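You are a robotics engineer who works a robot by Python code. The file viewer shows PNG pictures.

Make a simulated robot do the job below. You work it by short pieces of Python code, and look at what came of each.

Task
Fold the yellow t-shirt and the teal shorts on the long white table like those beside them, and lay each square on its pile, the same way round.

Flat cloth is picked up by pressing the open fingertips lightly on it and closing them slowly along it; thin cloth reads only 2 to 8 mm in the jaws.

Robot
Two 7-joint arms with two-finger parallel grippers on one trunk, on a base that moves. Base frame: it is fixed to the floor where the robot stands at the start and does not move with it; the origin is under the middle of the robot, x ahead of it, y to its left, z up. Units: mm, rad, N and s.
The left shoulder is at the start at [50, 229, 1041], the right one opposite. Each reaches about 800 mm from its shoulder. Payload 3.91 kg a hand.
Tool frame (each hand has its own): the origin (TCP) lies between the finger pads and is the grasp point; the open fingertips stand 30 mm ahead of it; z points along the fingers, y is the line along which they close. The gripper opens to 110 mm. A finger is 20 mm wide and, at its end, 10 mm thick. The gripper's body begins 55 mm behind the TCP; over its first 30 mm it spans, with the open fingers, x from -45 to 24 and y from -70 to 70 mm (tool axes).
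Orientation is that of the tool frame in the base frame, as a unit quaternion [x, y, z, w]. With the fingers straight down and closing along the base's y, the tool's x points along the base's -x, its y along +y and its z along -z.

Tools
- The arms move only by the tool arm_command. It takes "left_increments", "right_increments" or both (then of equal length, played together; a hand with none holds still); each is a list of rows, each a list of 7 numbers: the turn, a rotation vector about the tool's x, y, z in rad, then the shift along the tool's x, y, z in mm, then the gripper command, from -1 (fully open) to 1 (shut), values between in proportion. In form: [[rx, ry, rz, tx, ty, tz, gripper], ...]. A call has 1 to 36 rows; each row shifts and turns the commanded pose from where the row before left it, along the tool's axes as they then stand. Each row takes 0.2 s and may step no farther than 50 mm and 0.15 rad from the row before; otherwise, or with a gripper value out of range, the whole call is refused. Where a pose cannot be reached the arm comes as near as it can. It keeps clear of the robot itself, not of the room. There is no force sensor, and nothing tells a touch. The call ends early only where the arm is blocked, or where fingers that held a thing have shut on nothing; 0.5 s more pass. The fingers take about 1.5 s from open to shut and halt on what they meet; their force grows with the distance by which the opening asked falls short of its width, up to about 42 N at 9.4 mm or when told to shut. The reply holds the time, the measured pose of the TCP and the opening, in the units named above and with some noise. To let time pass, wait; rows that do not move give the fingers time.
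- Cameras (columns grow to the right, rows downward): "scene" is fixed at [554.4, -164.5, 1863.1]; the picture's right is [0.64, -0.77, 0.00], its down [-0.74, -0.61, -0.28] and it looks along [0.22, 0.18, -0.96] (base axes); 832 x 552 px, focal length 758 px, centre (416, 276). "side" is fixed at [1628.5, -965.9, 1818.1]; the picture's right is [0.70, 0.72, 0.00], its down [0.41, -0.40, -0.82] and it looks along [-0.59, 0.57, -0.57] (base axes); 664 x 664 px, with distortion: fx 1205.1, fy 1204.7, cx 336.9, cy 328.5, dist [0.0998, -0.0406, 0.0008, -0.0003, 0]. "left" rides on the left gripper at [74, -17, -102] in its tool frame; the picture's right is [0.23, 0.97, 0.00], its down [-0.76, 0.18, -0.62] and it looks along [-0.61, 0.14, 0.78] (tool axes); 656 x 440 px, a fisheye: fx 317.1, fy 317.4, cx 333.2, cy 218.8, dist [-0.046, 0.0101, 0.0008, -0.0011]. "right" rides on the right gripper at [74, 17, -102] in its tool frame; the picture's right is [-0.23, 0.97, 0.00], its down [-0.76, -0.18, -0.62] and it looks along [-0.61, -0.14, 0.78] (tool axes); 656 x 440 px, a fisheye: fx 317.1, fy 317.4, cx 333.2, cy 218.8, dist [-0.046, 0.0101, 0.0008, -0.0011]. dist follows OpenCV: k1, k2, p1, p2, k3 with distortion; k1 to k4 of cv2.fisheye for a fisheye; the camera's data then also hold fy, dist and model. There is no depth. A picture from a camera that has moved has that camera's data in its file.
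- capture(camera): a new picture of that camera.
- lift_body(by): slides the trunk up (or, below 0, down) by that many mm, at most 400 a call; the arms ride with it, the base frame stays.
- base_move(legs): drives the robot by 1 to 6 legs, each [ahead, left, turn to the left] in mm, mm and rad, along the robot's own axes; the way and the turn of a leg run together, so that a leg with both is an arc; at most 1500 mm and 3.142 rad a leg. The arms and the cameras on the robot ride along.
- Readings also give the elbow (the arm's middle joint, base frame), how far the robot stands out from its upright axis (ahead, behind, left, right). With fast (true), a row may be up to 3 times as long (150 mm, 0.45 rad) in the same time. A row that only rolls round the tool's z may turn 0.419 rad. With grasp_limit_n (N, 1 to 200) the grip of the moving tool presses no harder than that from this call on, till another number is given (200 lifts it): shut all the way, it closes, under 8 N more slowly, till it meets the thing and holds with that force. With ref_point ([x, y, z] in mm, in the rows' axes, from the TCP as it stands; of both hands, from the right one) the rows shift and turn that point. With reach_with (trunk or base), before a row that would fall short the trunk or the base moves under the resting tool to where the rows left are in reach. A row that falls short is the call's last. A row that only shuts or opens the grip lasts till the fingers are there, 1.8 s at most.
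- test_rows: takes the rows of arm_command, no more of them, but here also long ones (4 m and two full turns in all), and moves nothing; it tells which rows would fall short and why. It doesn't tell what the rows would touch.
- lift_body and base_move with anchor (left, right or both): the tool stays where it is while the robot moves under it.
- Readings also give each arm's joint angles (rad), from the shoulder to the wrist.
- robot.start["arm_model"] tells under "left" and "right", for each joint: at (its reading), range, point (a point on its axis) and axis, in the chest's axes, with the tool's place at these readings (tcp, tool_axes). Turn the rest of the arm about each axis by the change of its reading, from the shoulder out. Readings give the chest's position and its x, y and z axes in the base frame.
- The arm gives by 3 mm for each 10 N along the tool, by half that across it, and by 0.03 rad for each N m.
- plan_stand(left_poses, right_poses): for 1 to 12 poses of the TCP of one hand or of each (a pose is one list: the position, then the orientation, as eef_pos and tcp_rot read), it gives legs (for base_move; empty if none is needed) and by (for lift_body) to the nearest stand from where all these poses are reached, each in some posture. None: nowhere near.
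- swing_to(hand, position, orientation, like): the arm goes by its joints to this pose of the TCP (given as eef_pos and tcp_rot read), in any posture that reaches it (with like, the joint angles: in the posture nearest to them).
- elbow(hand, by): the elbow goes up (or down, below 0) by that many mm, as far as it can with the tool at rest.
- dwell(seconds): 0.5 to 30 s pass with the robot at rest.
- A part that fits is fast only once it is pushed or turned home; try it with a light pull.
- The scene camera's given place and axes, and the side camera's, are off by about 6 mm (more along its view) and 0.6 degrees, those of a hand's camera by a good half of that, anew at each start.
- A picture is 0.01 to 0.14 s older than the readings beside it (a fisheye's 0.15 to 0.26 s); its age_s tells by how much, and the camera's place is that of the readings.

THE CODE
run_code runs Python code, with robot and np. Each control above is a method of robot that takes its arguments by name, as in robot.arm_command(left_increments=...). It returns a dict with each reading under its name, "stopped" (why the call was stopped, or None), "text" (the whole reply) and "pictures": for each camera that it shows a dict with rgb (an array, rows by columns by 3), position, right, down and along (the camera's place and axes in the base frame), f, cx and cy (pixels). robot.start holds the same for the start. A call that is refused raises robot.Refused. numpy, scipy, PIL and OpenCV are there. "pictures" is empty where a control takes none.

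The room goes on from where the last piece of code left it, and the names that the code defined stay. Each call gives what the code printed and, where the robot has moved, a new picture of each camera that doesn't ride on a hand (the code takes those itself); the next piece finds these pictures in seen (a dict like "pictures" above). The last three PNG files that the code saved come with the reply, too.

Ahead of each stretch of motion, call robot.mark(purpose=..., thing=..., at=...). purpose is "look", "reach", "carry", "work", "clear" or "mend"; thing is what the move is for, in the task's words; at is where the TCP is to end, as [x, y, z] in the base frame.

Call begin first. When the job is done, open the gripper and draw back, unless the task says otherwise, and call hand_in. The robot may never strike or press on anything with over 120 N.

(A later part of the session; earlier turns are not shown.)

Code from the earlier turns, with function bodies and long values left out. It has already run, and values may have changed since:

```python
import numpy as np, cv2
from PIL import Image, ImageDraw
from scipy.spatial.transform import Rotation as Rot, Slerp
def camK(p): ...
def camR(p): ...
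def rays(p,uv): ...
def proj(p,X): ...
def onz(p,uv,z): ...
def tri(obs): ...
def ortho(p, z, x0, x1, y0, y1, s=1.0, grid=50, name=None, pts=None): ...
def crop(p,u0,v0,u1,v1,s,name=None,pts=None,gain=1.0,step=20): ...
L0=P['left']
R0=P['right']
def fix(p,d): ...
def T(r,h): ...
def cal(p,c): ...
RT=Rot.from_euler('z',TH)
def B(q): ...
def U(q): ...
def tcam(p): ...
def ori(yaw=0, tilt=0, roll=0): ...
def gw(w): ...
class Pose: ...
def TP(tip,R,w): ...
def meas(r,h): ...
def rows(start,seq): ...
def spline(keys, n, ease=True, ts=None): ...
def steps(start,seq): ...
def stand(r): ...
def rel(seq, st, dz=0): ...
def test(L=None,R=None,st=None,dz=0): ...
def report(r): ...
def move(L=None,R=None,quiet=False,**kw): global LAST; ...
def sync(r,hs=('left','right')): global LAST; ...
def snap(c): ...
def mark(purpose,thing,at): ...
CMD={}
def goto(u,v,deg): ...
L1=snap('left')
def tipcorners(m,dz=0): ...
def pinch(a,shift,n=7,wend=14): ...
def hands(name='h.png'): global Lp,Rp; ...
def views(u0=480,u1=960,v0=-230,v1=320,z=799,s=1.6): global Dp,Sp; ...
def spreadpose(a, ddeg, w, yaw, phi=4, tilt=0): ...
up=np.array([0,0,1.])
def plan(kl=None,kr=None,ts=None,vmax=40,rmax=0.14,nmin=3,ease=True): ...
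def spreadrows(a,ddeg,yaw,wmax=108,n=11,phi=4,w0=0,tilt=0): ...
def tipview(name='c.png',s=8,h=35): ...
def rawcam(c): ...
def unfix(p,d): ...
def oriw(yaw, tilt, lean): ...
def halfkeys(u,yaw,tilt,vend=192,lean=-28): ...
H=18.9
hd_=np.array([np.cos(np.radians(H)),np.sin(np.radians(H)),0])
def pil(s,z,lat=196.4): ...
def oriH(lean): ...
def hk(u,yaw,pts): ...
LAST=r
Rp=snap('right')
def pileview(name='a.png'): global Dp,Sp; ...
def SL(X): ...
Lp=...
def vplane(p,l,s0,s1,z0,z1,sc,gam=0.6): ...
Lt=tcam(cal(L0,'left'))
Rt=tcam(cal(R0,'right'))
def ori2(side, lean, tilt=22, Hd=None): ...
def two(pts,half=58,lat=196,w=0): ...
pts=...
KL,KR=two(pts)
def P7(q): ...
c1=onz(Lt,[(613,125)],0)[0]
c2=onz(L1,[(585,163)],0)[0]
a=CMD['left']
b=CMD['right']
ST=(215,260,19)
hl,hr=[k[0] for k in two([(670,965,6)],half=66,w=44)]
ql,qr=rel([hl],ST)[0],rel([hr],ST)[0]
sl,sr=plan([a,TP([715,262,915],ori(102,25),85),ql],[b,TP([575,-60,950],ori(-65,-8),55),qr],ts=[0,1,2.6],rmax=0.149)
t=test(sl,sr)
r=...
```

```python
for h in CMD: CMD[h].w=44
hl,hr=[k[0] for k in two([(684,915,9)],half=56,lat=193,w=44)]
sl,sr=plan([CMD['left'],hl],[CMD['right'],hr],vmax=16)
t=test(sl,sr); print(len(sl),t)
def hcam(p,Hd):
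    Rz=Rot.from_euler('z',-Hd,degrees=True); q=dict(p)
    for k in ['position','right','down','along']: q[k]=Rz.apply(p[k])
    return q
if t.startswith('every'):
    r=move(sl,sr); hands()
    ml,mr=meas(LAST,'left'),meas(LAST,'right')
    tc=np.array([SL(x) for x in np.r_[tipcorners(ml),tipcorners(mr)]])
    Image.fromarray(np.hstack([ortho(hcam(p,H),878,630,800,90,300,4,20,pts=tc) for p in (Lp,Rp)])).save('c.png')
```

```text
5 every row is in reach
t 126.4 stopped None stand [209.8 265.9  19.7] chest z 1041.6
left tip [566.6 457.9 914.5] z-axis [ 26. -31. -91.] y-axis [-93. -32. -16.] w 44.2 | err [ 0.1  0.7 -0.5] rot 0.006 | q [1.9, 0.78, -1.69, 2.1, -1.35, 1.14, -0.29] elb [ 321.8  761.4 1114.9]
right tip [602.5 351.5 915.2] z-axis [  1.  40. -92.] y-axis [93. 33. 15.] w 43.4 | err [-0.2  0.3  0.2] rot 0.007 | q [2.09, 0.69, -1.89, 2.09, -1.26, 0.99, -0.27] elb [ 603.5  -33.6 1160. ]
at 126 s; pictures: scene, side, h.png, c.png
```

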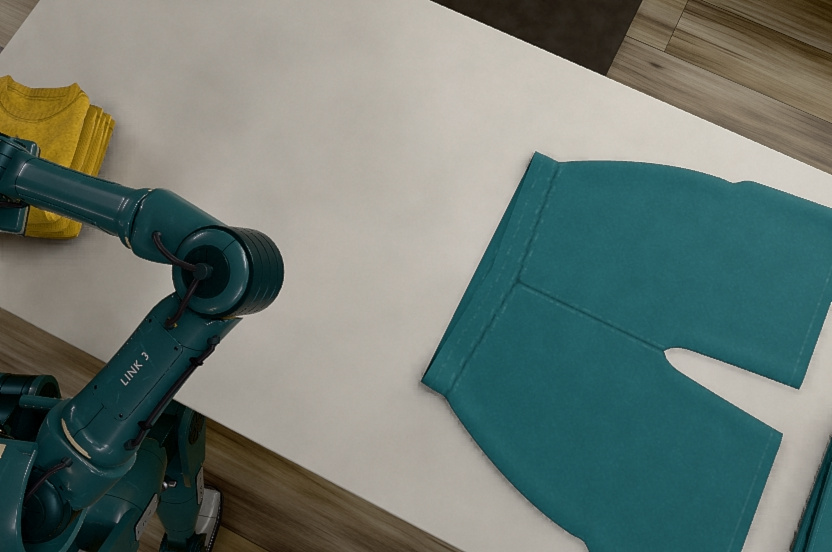

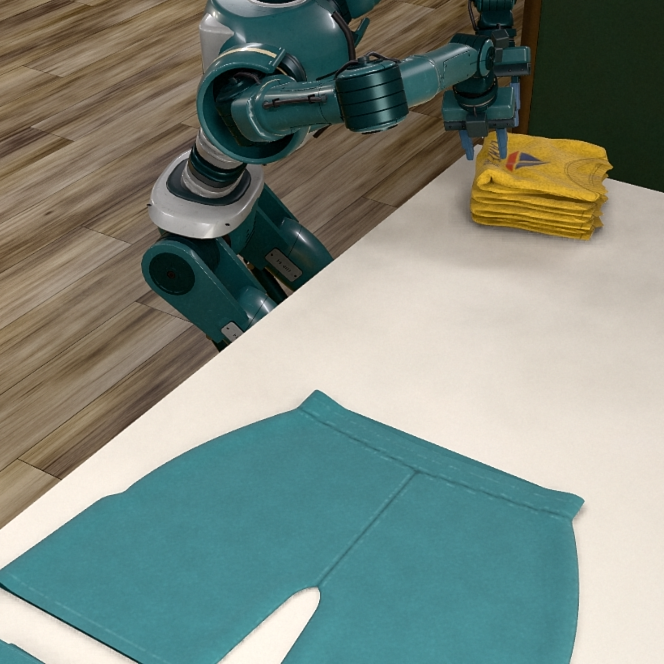

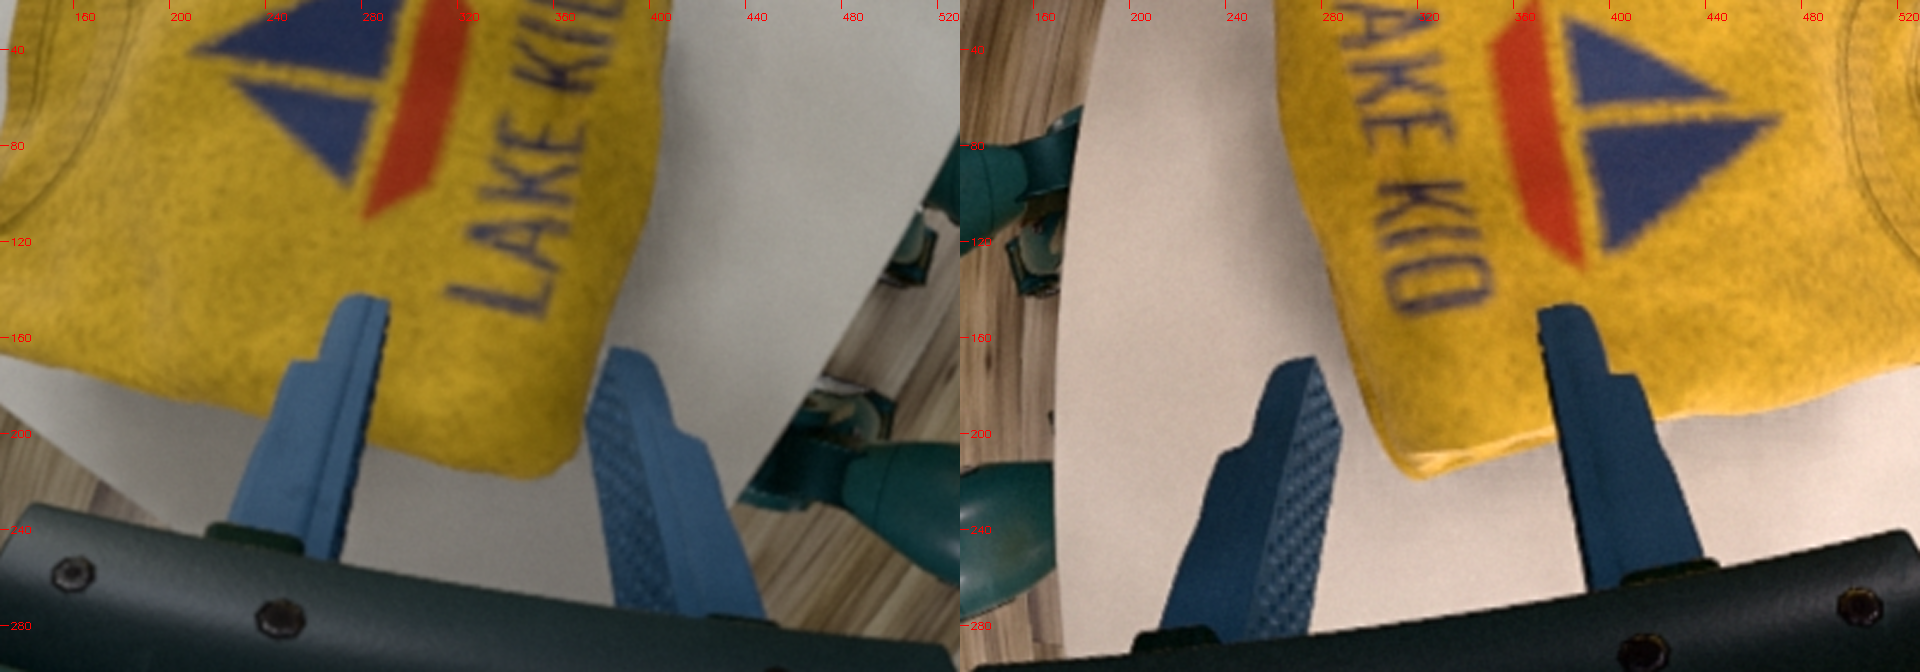

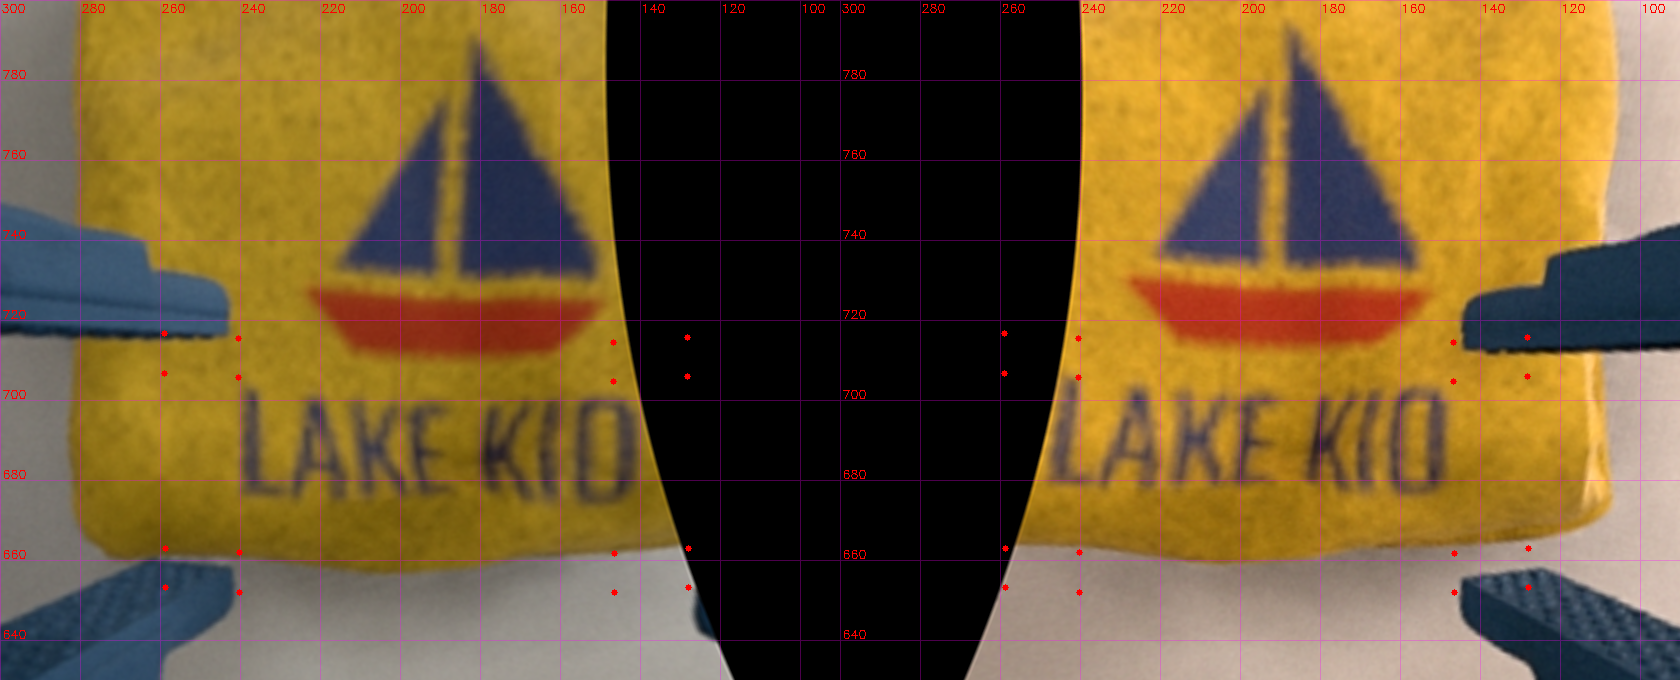

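```python
gl=TP(pil(677,866.5,251),ori2(1,6),44); gr=TP(pil(681,866.5,138),ori2(-1,6),44)
sl,sr=plan([CMD['left'],TP(gl.tip+28*up,gl.R,44),gl],[CMD['right'],TP(gr.tip+28*up,gr.R,44),gr],vmax=11)
r=move(sl,sr); hands('h0.png')
e=[meas(r,h).tip[2]-CMD[h].tip[2] for h in ('left','right')]; print(e)
if min(e)>0.8 and max(e)<6:
    r=move(pinch(gl,hd_*16+[0,0,1.5],n=6,wend=17),pinch(gr,hd_*16+[0,0,1.5],n=6,wend=17))
hands(); pileview()
```

```text
t 128.2 stopped None stand [209.8 265.9  19.7] chest z 1041.7
left tip [559.3 457.6 869. ] z-axis [ 23. -32. -92.] y-axis [-94. -33. -12.] w 44.5 | err [0.1 0.8 2.5] rot 0.015 | q [1.83, 0.78, -1.76, 2.12, -1.42, 1.07, -0.28] elb [ 325.5  764.5 1098.1]
right tip [599.4 351.8 869.6] z-axis [ -3.  39. -92.] y-axis [94. 32. 11.] w 43.7 | err [-0.2  0.6  3.1] rot 0.006 | q [2.01, 0.67, -1.96, 2.09, -1.33, 0.91, -0.25] elb [ 612.4  -25.7 1143.9]
[np.float64(2.531340823969913), np.float64(3.0840329030594376)]
t 130.0 stopped None stand [209.8 265.8  19.7] chest z 1041.6
left tip [574.  461.7 872.5] z-axis [ 22. -32. -92.] y-axis [-94. -32. -11.] w 7.5 | err [-0.3 -0.3  4.5] rot 0.005 | q [1.82, 0.76, -1.75, 2.05, -1.39, 1.08, -0.34] elb [ 331.1  761.3 1096.8]
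right tip [613.2 356.2 871.6] z-axis [ -3.  39. -92.] y-axis [94. 32. 11.] w 7.3 | err [-1.6 -0.1  3.6] rot 0.005 | q [2.0, 0.66, -1.95, 2.03, -1.3, 0.93, -0.31] elb [ 615.4  -22.2 1140.9]
at 130 s; pictures: scene, side, h0.png, h.png, a.png
```

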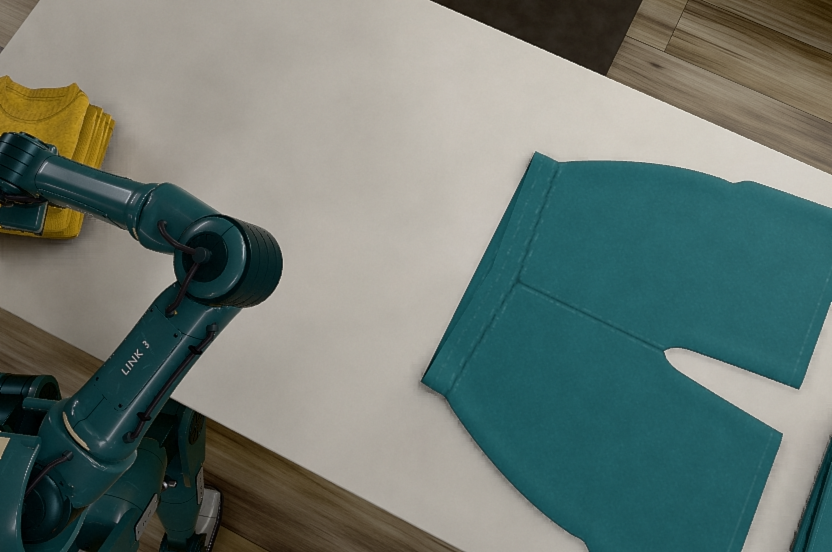

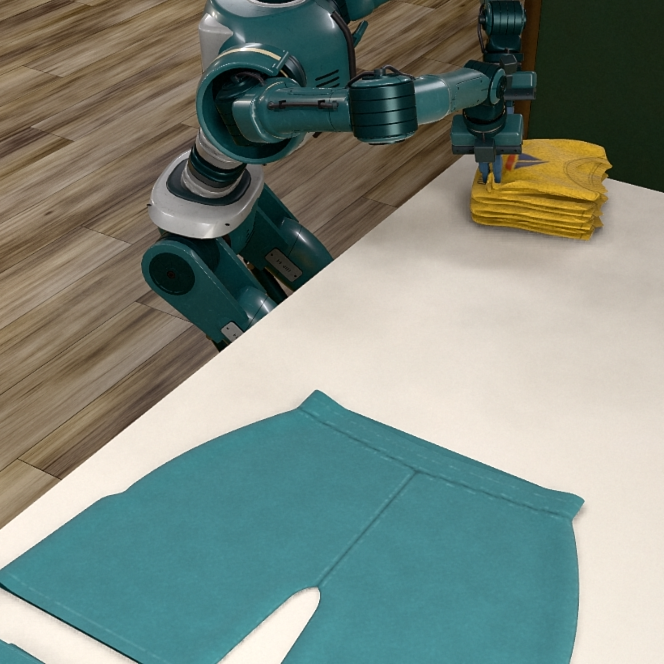

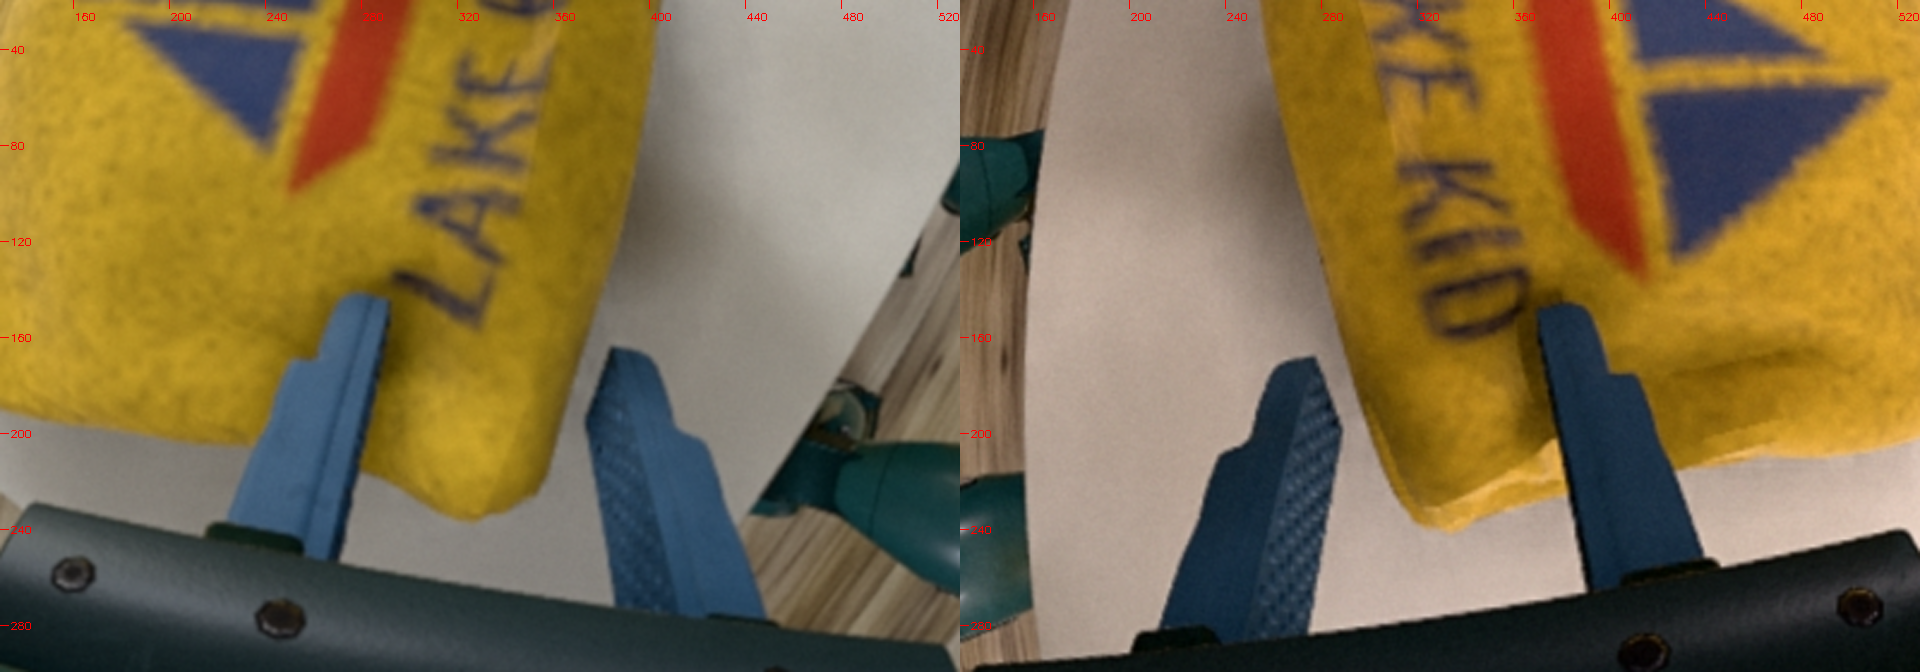

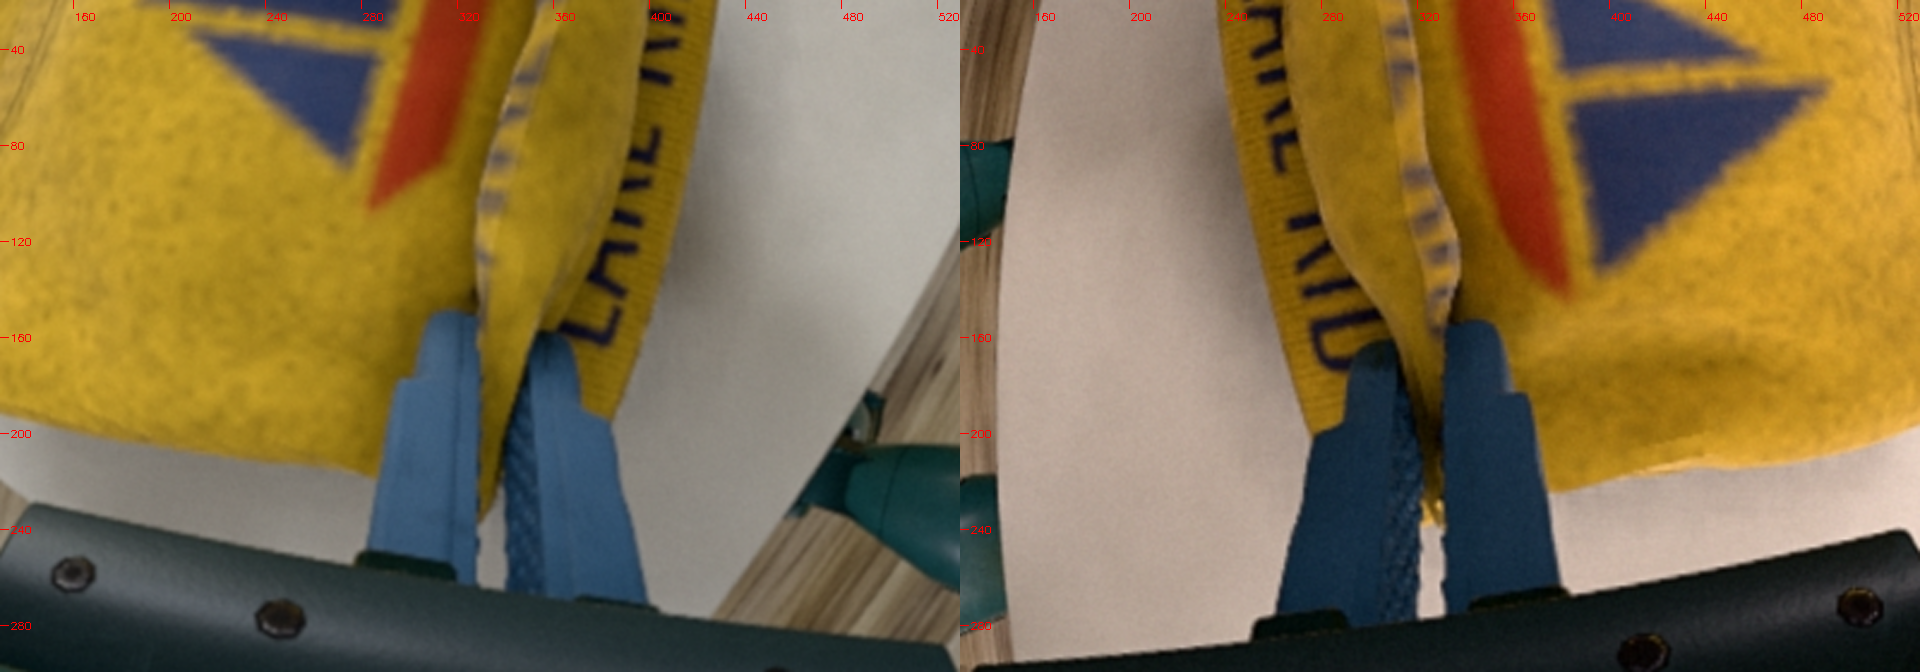

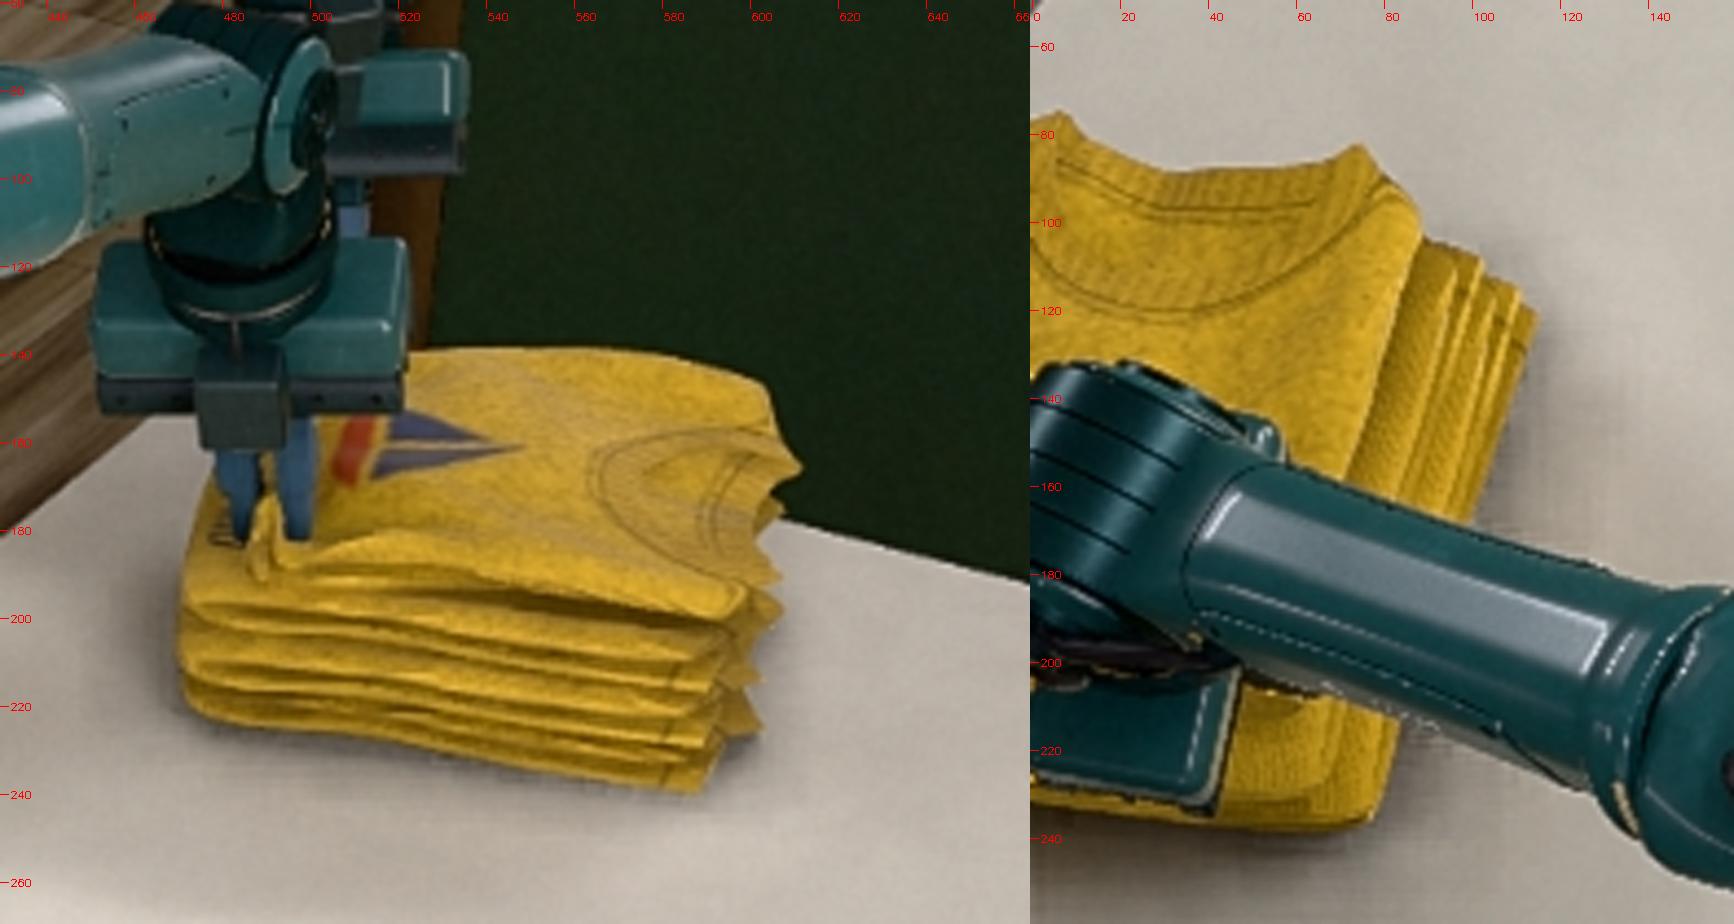

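```python
def two(pts,half=58,lat=195,w=0): return [[TP(pil(p[0],p[1],lat+sd*half),ori2(sd,p[2],p[3] if len(p)>3 else 22),w) for p in pts] for sd in (1,-1)]
KL,KR=two([(702,905,8,22),(745,985,12,20),(830,1062,17,18),(930,1090,22,18)])
sl,sr=plan([CMD['left']]+KL,[CMD['right']]+KR,vmax=28)
t=test(sl,sr); print(len(sl),t)
if t.startswith('every'):
    r=move(sl,sr); hands()
    Dp=snap('side'); Sp=snap('scene'); Image.fromarray(np.hstack([crop(Dp,470,20,664,250,4),crop(Sp,0,0,160,230,4,gain=1.2)])).save('a.png')
```

```text
17 every row is in reach
t 134.2 stopped None stand [209.8 265.9  19.7] chest z 1041.8
left tip [ 797.7  541.1 1090.6] z-axis [ 44. -18. -88.] y-axis [-88. -30. -37.] w 7.3 | err [-0.2  0.5  0.6] rot 0.001 | q [2.0, 0.21, -1.57, 0.76, -1.27, 1.46, -1.04] elb [ 427.5  630.7 1170.9]
right tip [ 835.3  430.5 1090.2] z-axis [ 24.  41. -88.] y-axis [88. 30. 37.] w 7.0 | err [-0.2 -0.4  0.2] rot 0.005 | q [2.07, 0.18, -1.74, 0.77, -1.12, 1.38, -1.01] elb [ 602.   120.6 1187. ]
at 135 s; pictures: scene, side, h.png, a.png
```

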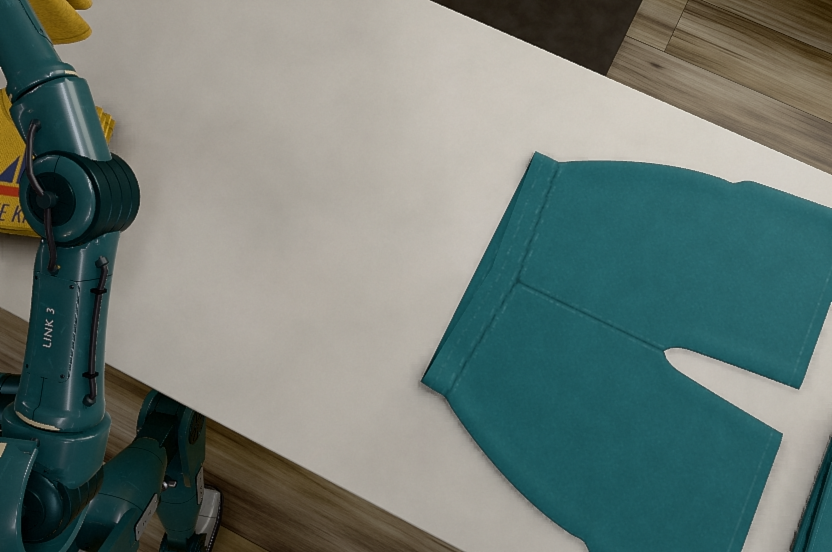

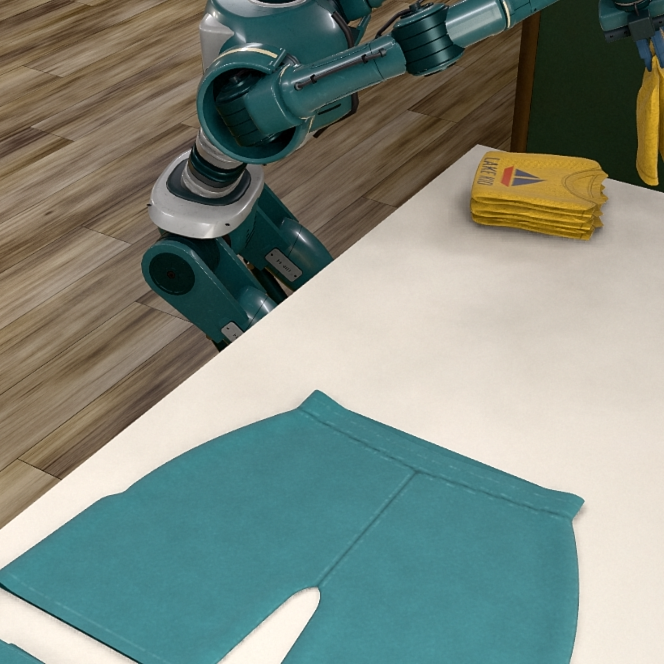

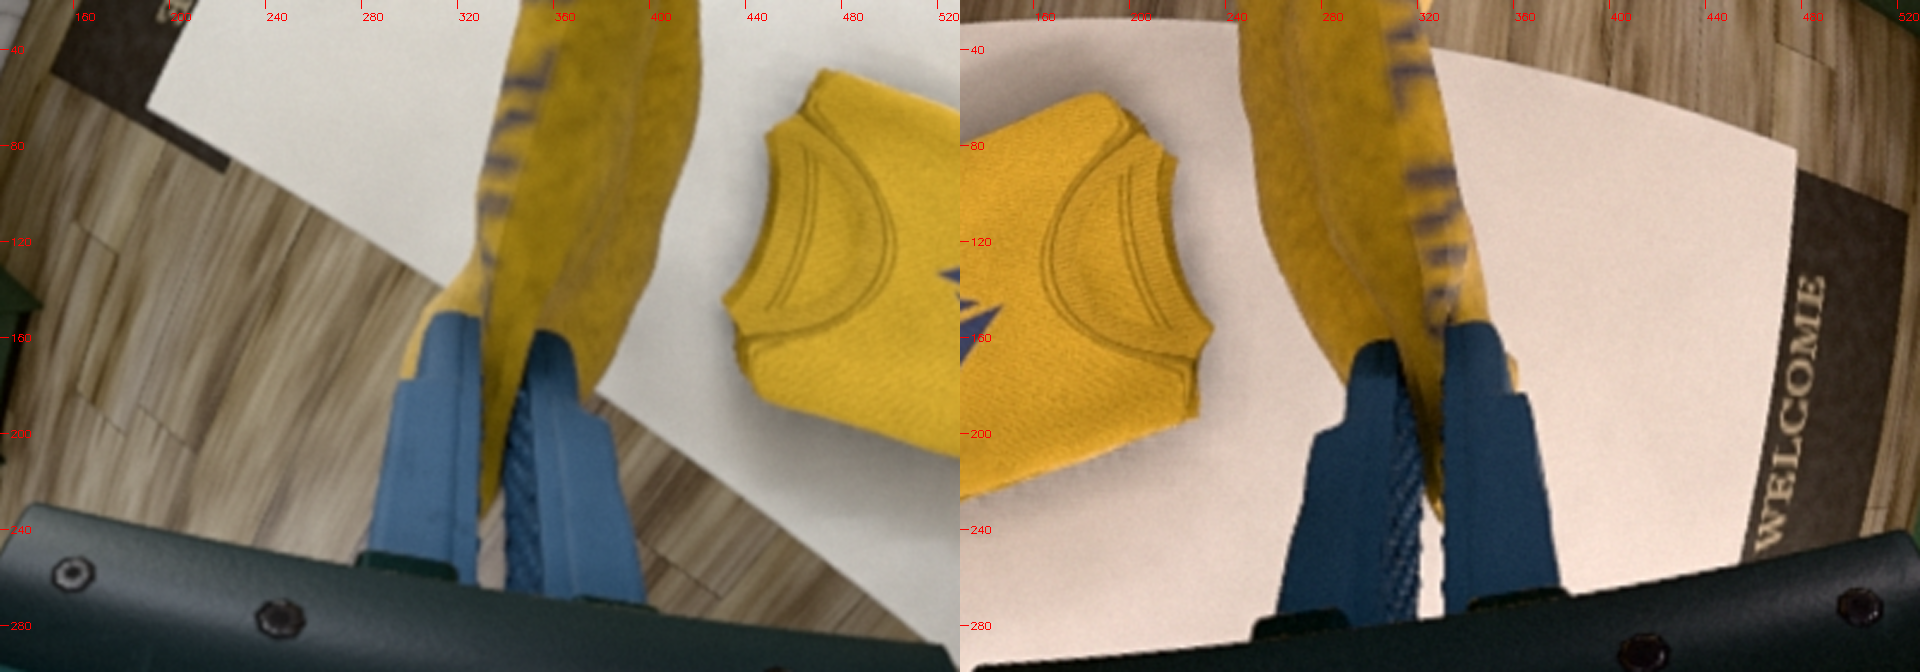

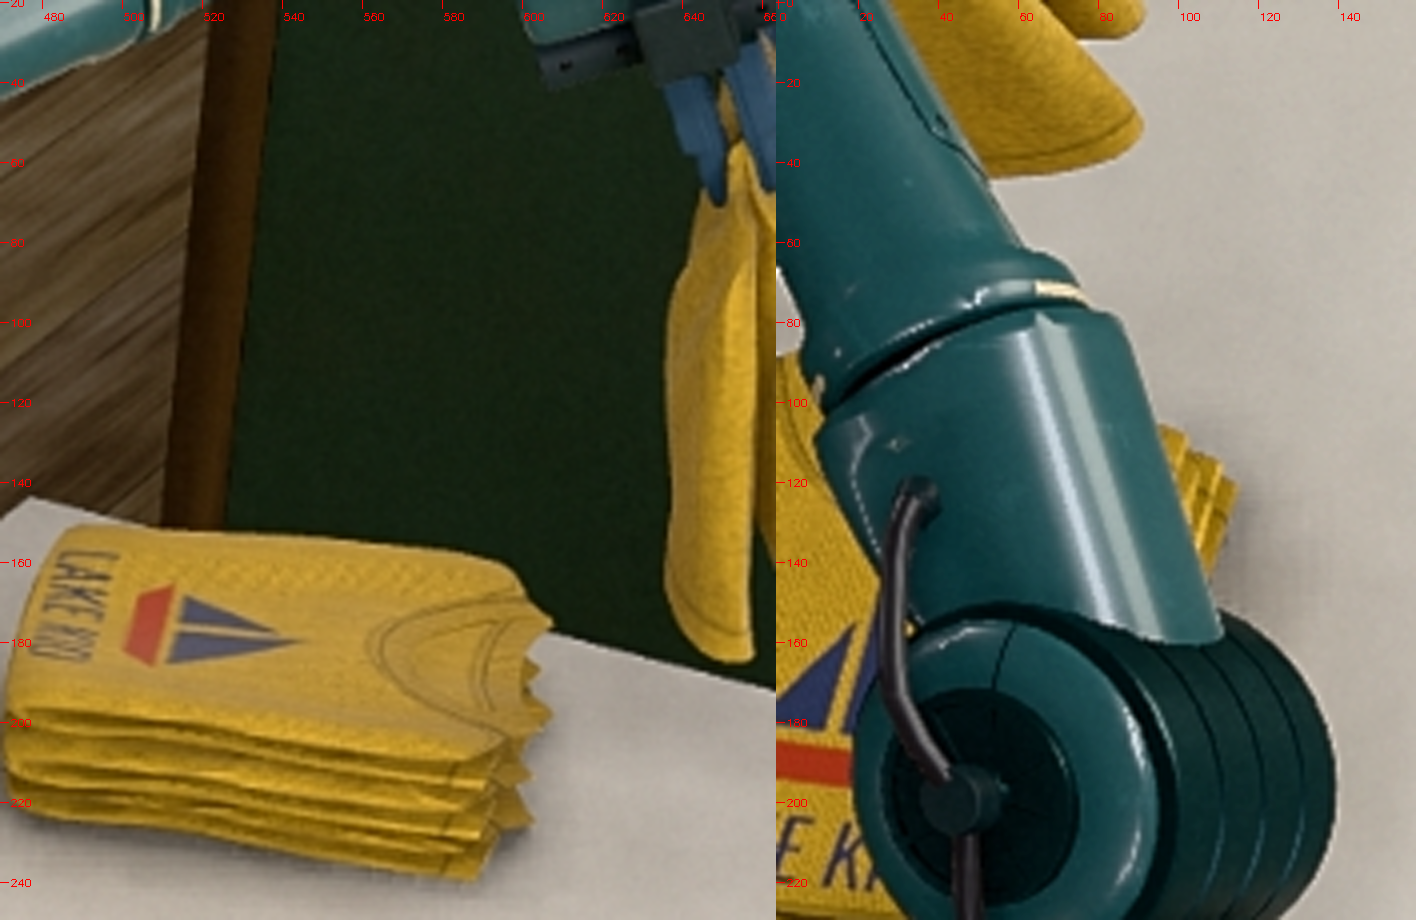

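```python
import os
print(os.getcwd())
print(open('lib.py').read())
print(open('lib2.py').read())
import inspect
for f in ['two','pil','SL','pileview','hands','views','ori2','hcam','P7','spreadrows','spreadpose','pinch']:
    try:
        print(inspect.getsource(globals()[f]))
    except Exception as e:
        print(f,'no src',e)
print(stand(LAST))
```

```text
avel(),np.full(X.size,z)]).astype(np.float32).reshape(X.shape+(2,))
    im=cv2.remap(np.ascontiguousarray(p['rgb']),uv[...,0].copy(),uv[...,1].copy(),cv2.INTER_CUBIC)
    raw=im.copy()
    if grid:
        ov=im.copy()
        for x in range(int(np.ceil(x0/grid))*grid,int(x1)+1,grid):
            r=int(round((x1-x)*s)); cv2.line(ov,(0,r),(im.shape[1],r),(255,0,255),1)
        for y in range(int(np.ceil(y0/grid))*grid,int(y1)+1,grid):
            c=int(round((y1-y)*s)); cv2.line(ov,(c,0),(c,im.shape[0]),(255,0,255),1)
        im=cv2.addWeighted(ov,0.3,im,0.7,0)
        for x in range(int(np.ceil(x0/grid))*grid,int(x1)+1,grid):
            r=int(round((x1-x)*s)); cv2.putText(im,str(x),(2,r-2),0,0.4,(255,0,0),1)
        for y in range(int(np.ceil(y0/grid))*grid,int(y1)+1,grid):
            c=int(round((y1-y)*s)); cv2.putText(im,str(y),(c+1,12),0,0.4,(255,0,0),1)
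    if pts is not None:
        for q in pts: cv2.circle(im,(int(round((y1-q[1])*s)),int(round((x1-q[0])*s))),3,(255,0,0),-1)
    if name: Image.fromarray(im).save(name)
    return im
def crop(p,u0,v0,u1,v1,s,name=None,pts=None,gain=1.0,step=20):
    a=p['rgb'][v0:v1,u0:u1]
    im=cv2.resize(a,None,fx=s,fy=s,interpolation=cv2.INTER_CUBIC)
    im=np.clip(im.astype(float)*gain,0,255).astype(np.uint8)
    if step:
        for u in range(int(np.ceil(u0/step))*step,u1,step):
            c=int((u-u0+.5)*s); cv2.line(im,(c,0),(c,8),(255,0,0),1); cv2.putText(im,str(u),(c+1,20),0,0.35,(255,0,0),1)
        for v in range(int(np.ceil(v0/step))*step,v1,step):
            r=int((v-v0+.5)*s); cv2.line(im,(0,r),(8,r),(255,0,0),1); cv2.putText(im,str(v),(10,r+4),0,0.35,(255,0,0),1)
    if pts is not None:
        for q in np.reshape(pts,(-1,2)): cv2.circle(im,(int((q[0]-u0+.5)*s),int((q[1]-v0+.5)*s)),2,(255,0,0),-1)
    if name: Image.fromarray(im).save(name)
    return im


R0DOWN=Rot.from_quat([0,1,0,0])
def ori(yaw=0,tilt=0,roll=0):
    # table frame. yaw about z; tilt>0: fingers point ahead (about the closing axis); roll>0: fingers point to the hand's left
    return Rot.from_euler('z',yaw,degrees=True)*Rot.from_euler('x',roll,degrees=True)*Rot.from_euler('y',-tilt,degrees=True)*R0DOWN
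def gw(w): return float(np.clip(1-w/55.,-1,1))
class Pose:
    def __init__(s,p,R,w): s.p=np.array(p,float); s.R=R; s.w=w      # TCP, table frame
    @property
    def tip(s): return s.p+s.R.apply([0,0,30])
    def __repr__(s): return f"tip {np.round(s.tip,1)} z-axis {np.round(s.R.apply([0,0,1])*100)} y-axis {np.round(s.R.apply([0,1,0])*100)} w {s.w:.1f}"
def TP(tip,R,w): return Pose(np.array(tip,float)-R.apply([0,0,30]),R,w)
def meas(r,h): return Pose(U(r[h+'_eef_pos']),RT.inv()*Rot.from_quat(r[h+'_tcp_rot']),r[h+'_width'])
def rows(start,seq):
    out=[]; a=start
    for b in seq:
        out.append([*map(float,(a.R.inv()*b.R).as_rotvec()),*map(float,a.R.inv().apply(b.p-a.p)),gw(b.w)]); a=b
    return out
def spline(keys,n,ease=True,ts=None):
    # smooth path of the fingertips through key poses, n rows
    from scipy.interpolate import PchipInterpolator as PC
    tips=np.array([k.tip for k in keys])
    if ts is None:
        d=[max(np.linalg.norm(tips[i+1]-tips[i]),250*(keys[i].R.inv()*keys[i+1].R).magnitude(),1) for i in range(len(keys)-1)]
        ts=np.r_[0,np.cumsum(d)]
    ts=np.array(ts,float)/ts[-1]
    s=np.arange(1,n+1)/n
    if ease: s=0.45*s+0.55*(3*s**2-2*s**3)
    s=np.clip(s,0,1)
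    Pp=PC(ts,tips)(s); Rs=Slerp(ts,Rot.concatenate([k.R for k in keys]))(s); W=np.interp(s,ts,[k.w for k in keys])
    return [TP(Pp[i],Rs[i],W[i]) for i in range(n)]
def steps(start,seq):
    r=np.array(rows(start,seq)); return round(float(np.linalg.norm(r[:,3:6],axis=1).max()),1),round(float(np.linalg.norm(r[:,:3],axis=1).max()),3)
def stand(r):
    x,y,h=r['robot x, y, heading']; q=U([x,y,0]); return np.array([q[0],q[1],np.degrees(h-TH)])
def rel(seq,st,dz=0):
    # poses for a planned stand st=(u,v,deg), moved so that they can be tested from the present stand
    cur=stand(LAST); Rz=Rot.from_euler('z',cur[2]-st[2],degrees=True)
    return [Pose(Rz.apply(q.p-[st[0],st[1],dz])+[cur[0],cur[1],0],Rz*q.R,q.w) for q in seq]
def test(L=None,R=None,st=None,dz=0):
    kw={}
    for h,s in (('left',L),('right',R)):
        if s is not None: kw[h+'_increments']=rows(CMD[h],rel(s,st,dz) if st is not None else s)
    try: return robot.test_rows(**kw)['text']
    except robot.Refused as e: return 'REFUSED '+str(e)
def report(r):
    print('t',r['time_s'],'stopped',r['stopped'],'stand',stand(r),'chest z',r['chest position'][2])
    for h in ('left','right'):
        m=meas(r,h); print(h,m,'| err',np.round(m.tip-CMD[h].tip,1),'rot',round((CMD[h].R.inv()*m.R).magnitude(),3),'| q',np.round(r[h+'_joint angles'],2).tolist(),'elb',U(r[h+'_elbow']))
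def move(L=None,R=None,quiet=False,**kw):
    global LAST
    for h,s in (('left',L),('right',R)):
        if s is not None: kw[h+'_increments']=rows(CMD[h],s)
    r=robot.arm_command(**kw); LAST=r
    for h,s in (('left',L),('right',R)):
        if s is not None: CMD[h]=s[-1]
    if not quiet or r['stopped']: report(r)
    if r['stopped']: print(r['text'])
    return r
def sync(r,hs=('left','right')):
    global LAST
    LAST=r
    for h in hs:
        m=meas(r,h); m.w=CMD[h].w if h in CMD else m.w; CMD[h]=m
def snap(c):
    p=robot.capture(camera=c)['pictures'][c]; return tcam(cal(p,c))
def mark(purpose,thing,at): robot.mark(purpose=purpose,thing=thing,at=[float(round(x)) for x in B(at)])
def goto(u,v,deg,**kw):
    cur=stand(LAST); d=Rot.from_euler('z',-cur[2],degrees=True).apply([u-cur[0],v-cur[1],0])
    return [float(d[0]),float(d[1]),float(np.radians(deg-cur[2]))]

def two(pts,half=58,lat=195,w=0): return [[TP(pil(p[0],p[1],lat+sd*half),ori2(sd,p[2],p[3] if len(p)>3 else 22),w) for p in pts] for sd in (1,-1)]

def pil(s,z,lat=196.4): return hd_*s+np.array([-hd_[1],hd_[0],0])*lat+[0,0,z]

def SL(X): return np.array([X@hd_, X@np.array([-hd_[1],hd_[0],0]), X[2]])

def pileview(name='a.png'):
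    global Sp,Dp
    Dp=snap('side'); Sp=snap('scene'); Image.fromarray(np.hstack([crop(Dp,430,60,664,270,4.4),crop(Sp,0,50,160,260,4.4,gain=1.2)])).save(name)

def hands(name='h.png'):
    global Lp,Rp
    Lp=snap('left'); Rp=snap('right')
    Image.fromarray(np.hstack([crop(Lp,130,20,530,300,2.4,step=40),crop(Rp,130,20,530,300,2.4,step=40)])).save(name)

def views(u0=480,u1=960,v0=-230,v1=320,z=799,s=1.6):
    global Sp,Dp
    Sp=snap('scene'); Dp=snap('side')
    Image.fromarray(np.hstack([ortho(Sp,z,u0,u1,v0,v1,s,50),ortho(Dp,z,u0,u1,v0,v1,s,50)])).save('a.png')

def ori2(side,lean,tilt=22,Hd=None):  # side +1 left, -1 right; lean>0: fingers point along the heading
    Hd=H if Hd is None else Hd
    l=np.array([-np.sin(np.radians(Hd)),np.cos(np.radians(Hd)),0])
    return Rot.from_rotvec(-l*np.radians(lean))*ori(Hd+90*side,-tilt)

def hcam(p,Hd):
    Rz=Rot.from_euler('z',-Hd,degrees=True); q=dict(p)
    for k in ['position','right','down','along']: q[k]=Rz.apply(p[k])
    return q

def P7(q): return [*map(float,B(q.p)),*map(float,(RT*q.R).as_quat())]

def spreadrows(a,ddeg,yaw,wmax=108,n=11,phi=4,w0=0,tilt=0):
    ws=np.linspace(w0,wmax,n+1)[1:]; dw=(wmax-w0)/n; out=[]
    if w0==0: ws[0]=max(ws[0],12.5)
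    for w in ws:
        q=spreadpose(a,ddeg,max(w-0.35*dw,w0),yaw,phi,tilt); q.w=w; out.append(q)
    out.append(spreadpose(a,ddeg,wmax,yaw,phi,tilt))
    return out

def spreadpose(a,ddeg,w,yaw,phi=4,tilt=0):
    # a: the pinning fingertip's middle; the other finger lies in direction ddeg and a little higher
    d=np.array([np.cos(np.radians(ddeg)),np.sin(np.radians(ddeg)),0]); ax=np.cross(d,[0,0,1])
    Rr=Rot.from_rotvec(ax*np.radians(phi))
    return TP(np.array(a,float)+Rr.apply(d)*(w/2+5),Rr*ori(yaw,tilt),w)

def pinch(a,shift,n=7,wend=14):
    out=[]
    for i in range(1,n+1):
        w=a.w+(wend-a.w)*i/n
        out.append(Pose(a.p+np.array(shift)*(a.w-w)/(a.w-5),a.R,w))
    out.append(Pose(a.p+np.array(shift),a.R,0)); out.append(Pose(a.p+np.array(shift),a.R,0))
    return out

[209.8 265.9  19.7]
at 135 s; pictures: none, as the robot has not moved
```

```python
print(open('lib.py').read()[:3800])
report(LAST)
pileview(); hands()
Image.fromarray(np.hstack([np.pad(Sp['rgb'],((0,112),(0,0),(0,0))),Dp['rgb']])).save('b.png')
```

```text
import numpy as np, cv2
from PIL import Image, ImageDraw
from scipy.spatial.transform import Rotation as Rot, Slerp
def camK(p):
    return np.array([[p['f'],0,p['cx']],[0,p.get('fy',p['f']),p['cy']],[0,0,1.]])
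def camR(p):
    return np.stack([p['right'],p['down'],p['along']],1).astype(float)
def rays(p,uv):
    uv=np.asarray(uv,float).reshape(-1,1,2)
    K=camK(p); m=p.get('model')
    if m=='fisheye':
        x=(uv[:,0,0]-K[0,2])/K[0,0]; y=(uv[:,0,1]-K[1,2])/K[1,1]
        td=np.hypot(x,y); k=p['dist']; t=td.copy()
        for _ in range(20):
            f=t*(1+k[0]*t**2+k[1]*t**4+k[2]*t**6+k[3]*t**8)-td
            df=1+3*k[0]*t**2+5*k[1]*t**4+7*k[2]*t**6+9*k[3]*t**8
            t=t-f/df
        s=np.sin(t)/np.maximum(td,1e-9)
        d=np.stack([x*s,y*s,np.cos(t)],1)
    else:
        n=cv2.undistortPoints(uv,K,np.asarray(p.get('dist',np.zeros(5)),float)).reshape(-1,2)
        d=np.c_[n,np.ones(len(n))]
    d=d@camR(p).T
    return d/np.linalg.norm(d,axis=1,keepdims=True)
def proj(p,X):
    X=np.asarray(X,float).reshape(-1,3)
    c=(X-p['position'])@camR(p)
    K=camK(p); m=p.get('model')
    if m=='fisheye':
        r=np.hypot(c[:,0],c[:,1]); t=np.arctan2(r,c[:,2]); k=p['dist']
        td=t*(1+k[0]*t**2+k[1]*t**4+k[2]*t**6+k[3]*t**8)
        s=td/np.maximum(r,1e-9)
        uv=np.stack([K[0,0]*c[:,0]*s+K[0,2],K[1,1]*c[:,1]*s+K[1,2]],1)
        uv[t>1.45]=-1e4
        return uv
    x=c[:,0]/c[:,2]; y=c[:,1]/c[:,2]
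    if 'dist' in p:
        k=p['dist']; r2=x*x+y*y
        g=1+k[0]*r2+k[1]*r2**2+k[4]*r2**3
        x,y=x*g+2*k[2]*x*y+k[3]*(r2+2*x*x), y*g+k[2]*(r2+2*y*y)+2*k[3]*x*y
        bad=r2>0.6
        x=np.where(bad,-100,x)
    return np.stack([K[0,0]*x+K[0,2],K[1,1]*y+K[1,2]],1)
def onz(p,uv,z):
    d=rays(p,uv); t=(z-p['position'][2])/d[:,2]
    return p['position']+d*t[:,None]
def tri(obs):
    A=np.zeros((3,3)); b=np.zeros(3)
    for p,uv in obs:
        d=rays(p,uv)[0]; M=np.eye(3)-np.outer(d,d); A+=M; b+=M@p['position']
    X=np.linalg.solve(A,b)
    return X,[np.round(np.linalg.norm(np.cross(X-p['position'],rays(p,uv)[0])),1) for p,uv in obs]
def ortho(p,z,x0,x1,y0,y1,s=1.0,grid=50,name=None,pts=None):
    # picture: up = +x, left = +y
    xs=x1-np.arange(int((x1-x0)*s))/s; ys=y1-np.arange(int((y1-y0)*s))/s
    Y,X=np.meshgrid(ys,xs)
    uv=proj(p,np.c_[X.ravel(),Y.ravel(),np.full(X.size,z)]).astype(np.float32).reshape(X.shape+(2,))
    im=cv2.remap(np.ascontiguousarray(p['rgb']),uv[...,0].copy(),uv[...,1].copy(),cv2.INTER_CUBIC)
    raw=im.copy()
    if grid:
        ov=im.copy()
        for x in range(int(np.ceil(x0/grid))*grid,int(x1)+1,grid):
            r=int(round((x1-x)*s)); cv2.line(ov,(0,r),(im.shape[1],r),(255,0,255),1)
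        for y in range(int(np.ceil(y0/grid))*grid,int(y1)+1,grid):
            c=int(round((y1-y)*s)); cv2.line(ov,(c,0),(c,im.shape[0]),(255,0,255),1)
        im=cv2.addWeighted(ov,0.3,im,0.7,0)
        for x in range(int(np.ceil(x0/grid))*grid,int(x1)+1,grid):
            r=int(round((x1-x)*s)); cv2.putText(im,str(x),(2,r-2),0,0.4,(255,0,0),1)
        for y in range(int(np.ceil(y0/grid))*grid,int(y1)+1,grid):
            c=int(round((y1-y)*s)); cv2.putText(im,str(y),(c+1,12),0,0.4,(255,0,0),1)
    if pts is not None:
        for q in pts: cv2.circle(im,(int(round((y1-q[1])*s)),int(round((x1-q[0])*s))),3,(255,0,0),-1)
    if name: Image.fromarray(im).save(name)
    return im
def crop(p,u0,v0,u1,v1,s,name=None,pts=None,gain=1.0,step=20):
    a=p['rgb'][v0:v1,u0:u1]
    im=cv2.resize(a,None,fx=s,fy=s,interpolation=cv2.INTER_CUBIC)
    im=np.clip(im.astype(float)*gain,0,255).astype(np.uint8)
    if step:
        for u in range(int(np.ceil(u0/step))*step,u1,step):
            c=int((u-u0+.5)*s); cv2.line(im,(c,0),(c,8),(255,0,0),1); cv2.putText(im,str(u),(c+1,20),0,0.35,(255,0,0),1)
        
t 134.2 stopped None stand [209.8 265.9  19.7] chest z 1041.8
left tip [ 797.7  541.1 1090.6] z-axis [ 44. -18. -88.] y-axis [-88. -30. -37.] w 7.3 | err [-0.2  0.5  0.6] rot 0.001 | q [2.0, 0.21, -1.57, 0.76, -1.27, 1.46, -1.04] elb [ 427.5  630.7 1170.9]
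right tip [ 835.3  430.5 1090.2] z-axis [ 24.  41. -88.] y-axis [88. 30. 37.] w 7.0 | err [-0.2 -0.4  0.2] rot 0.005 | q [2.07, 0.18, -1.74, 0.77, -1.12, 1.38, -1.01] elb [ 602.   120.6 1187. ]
at 135 s; pictures: a.png, h.png, b.png
```

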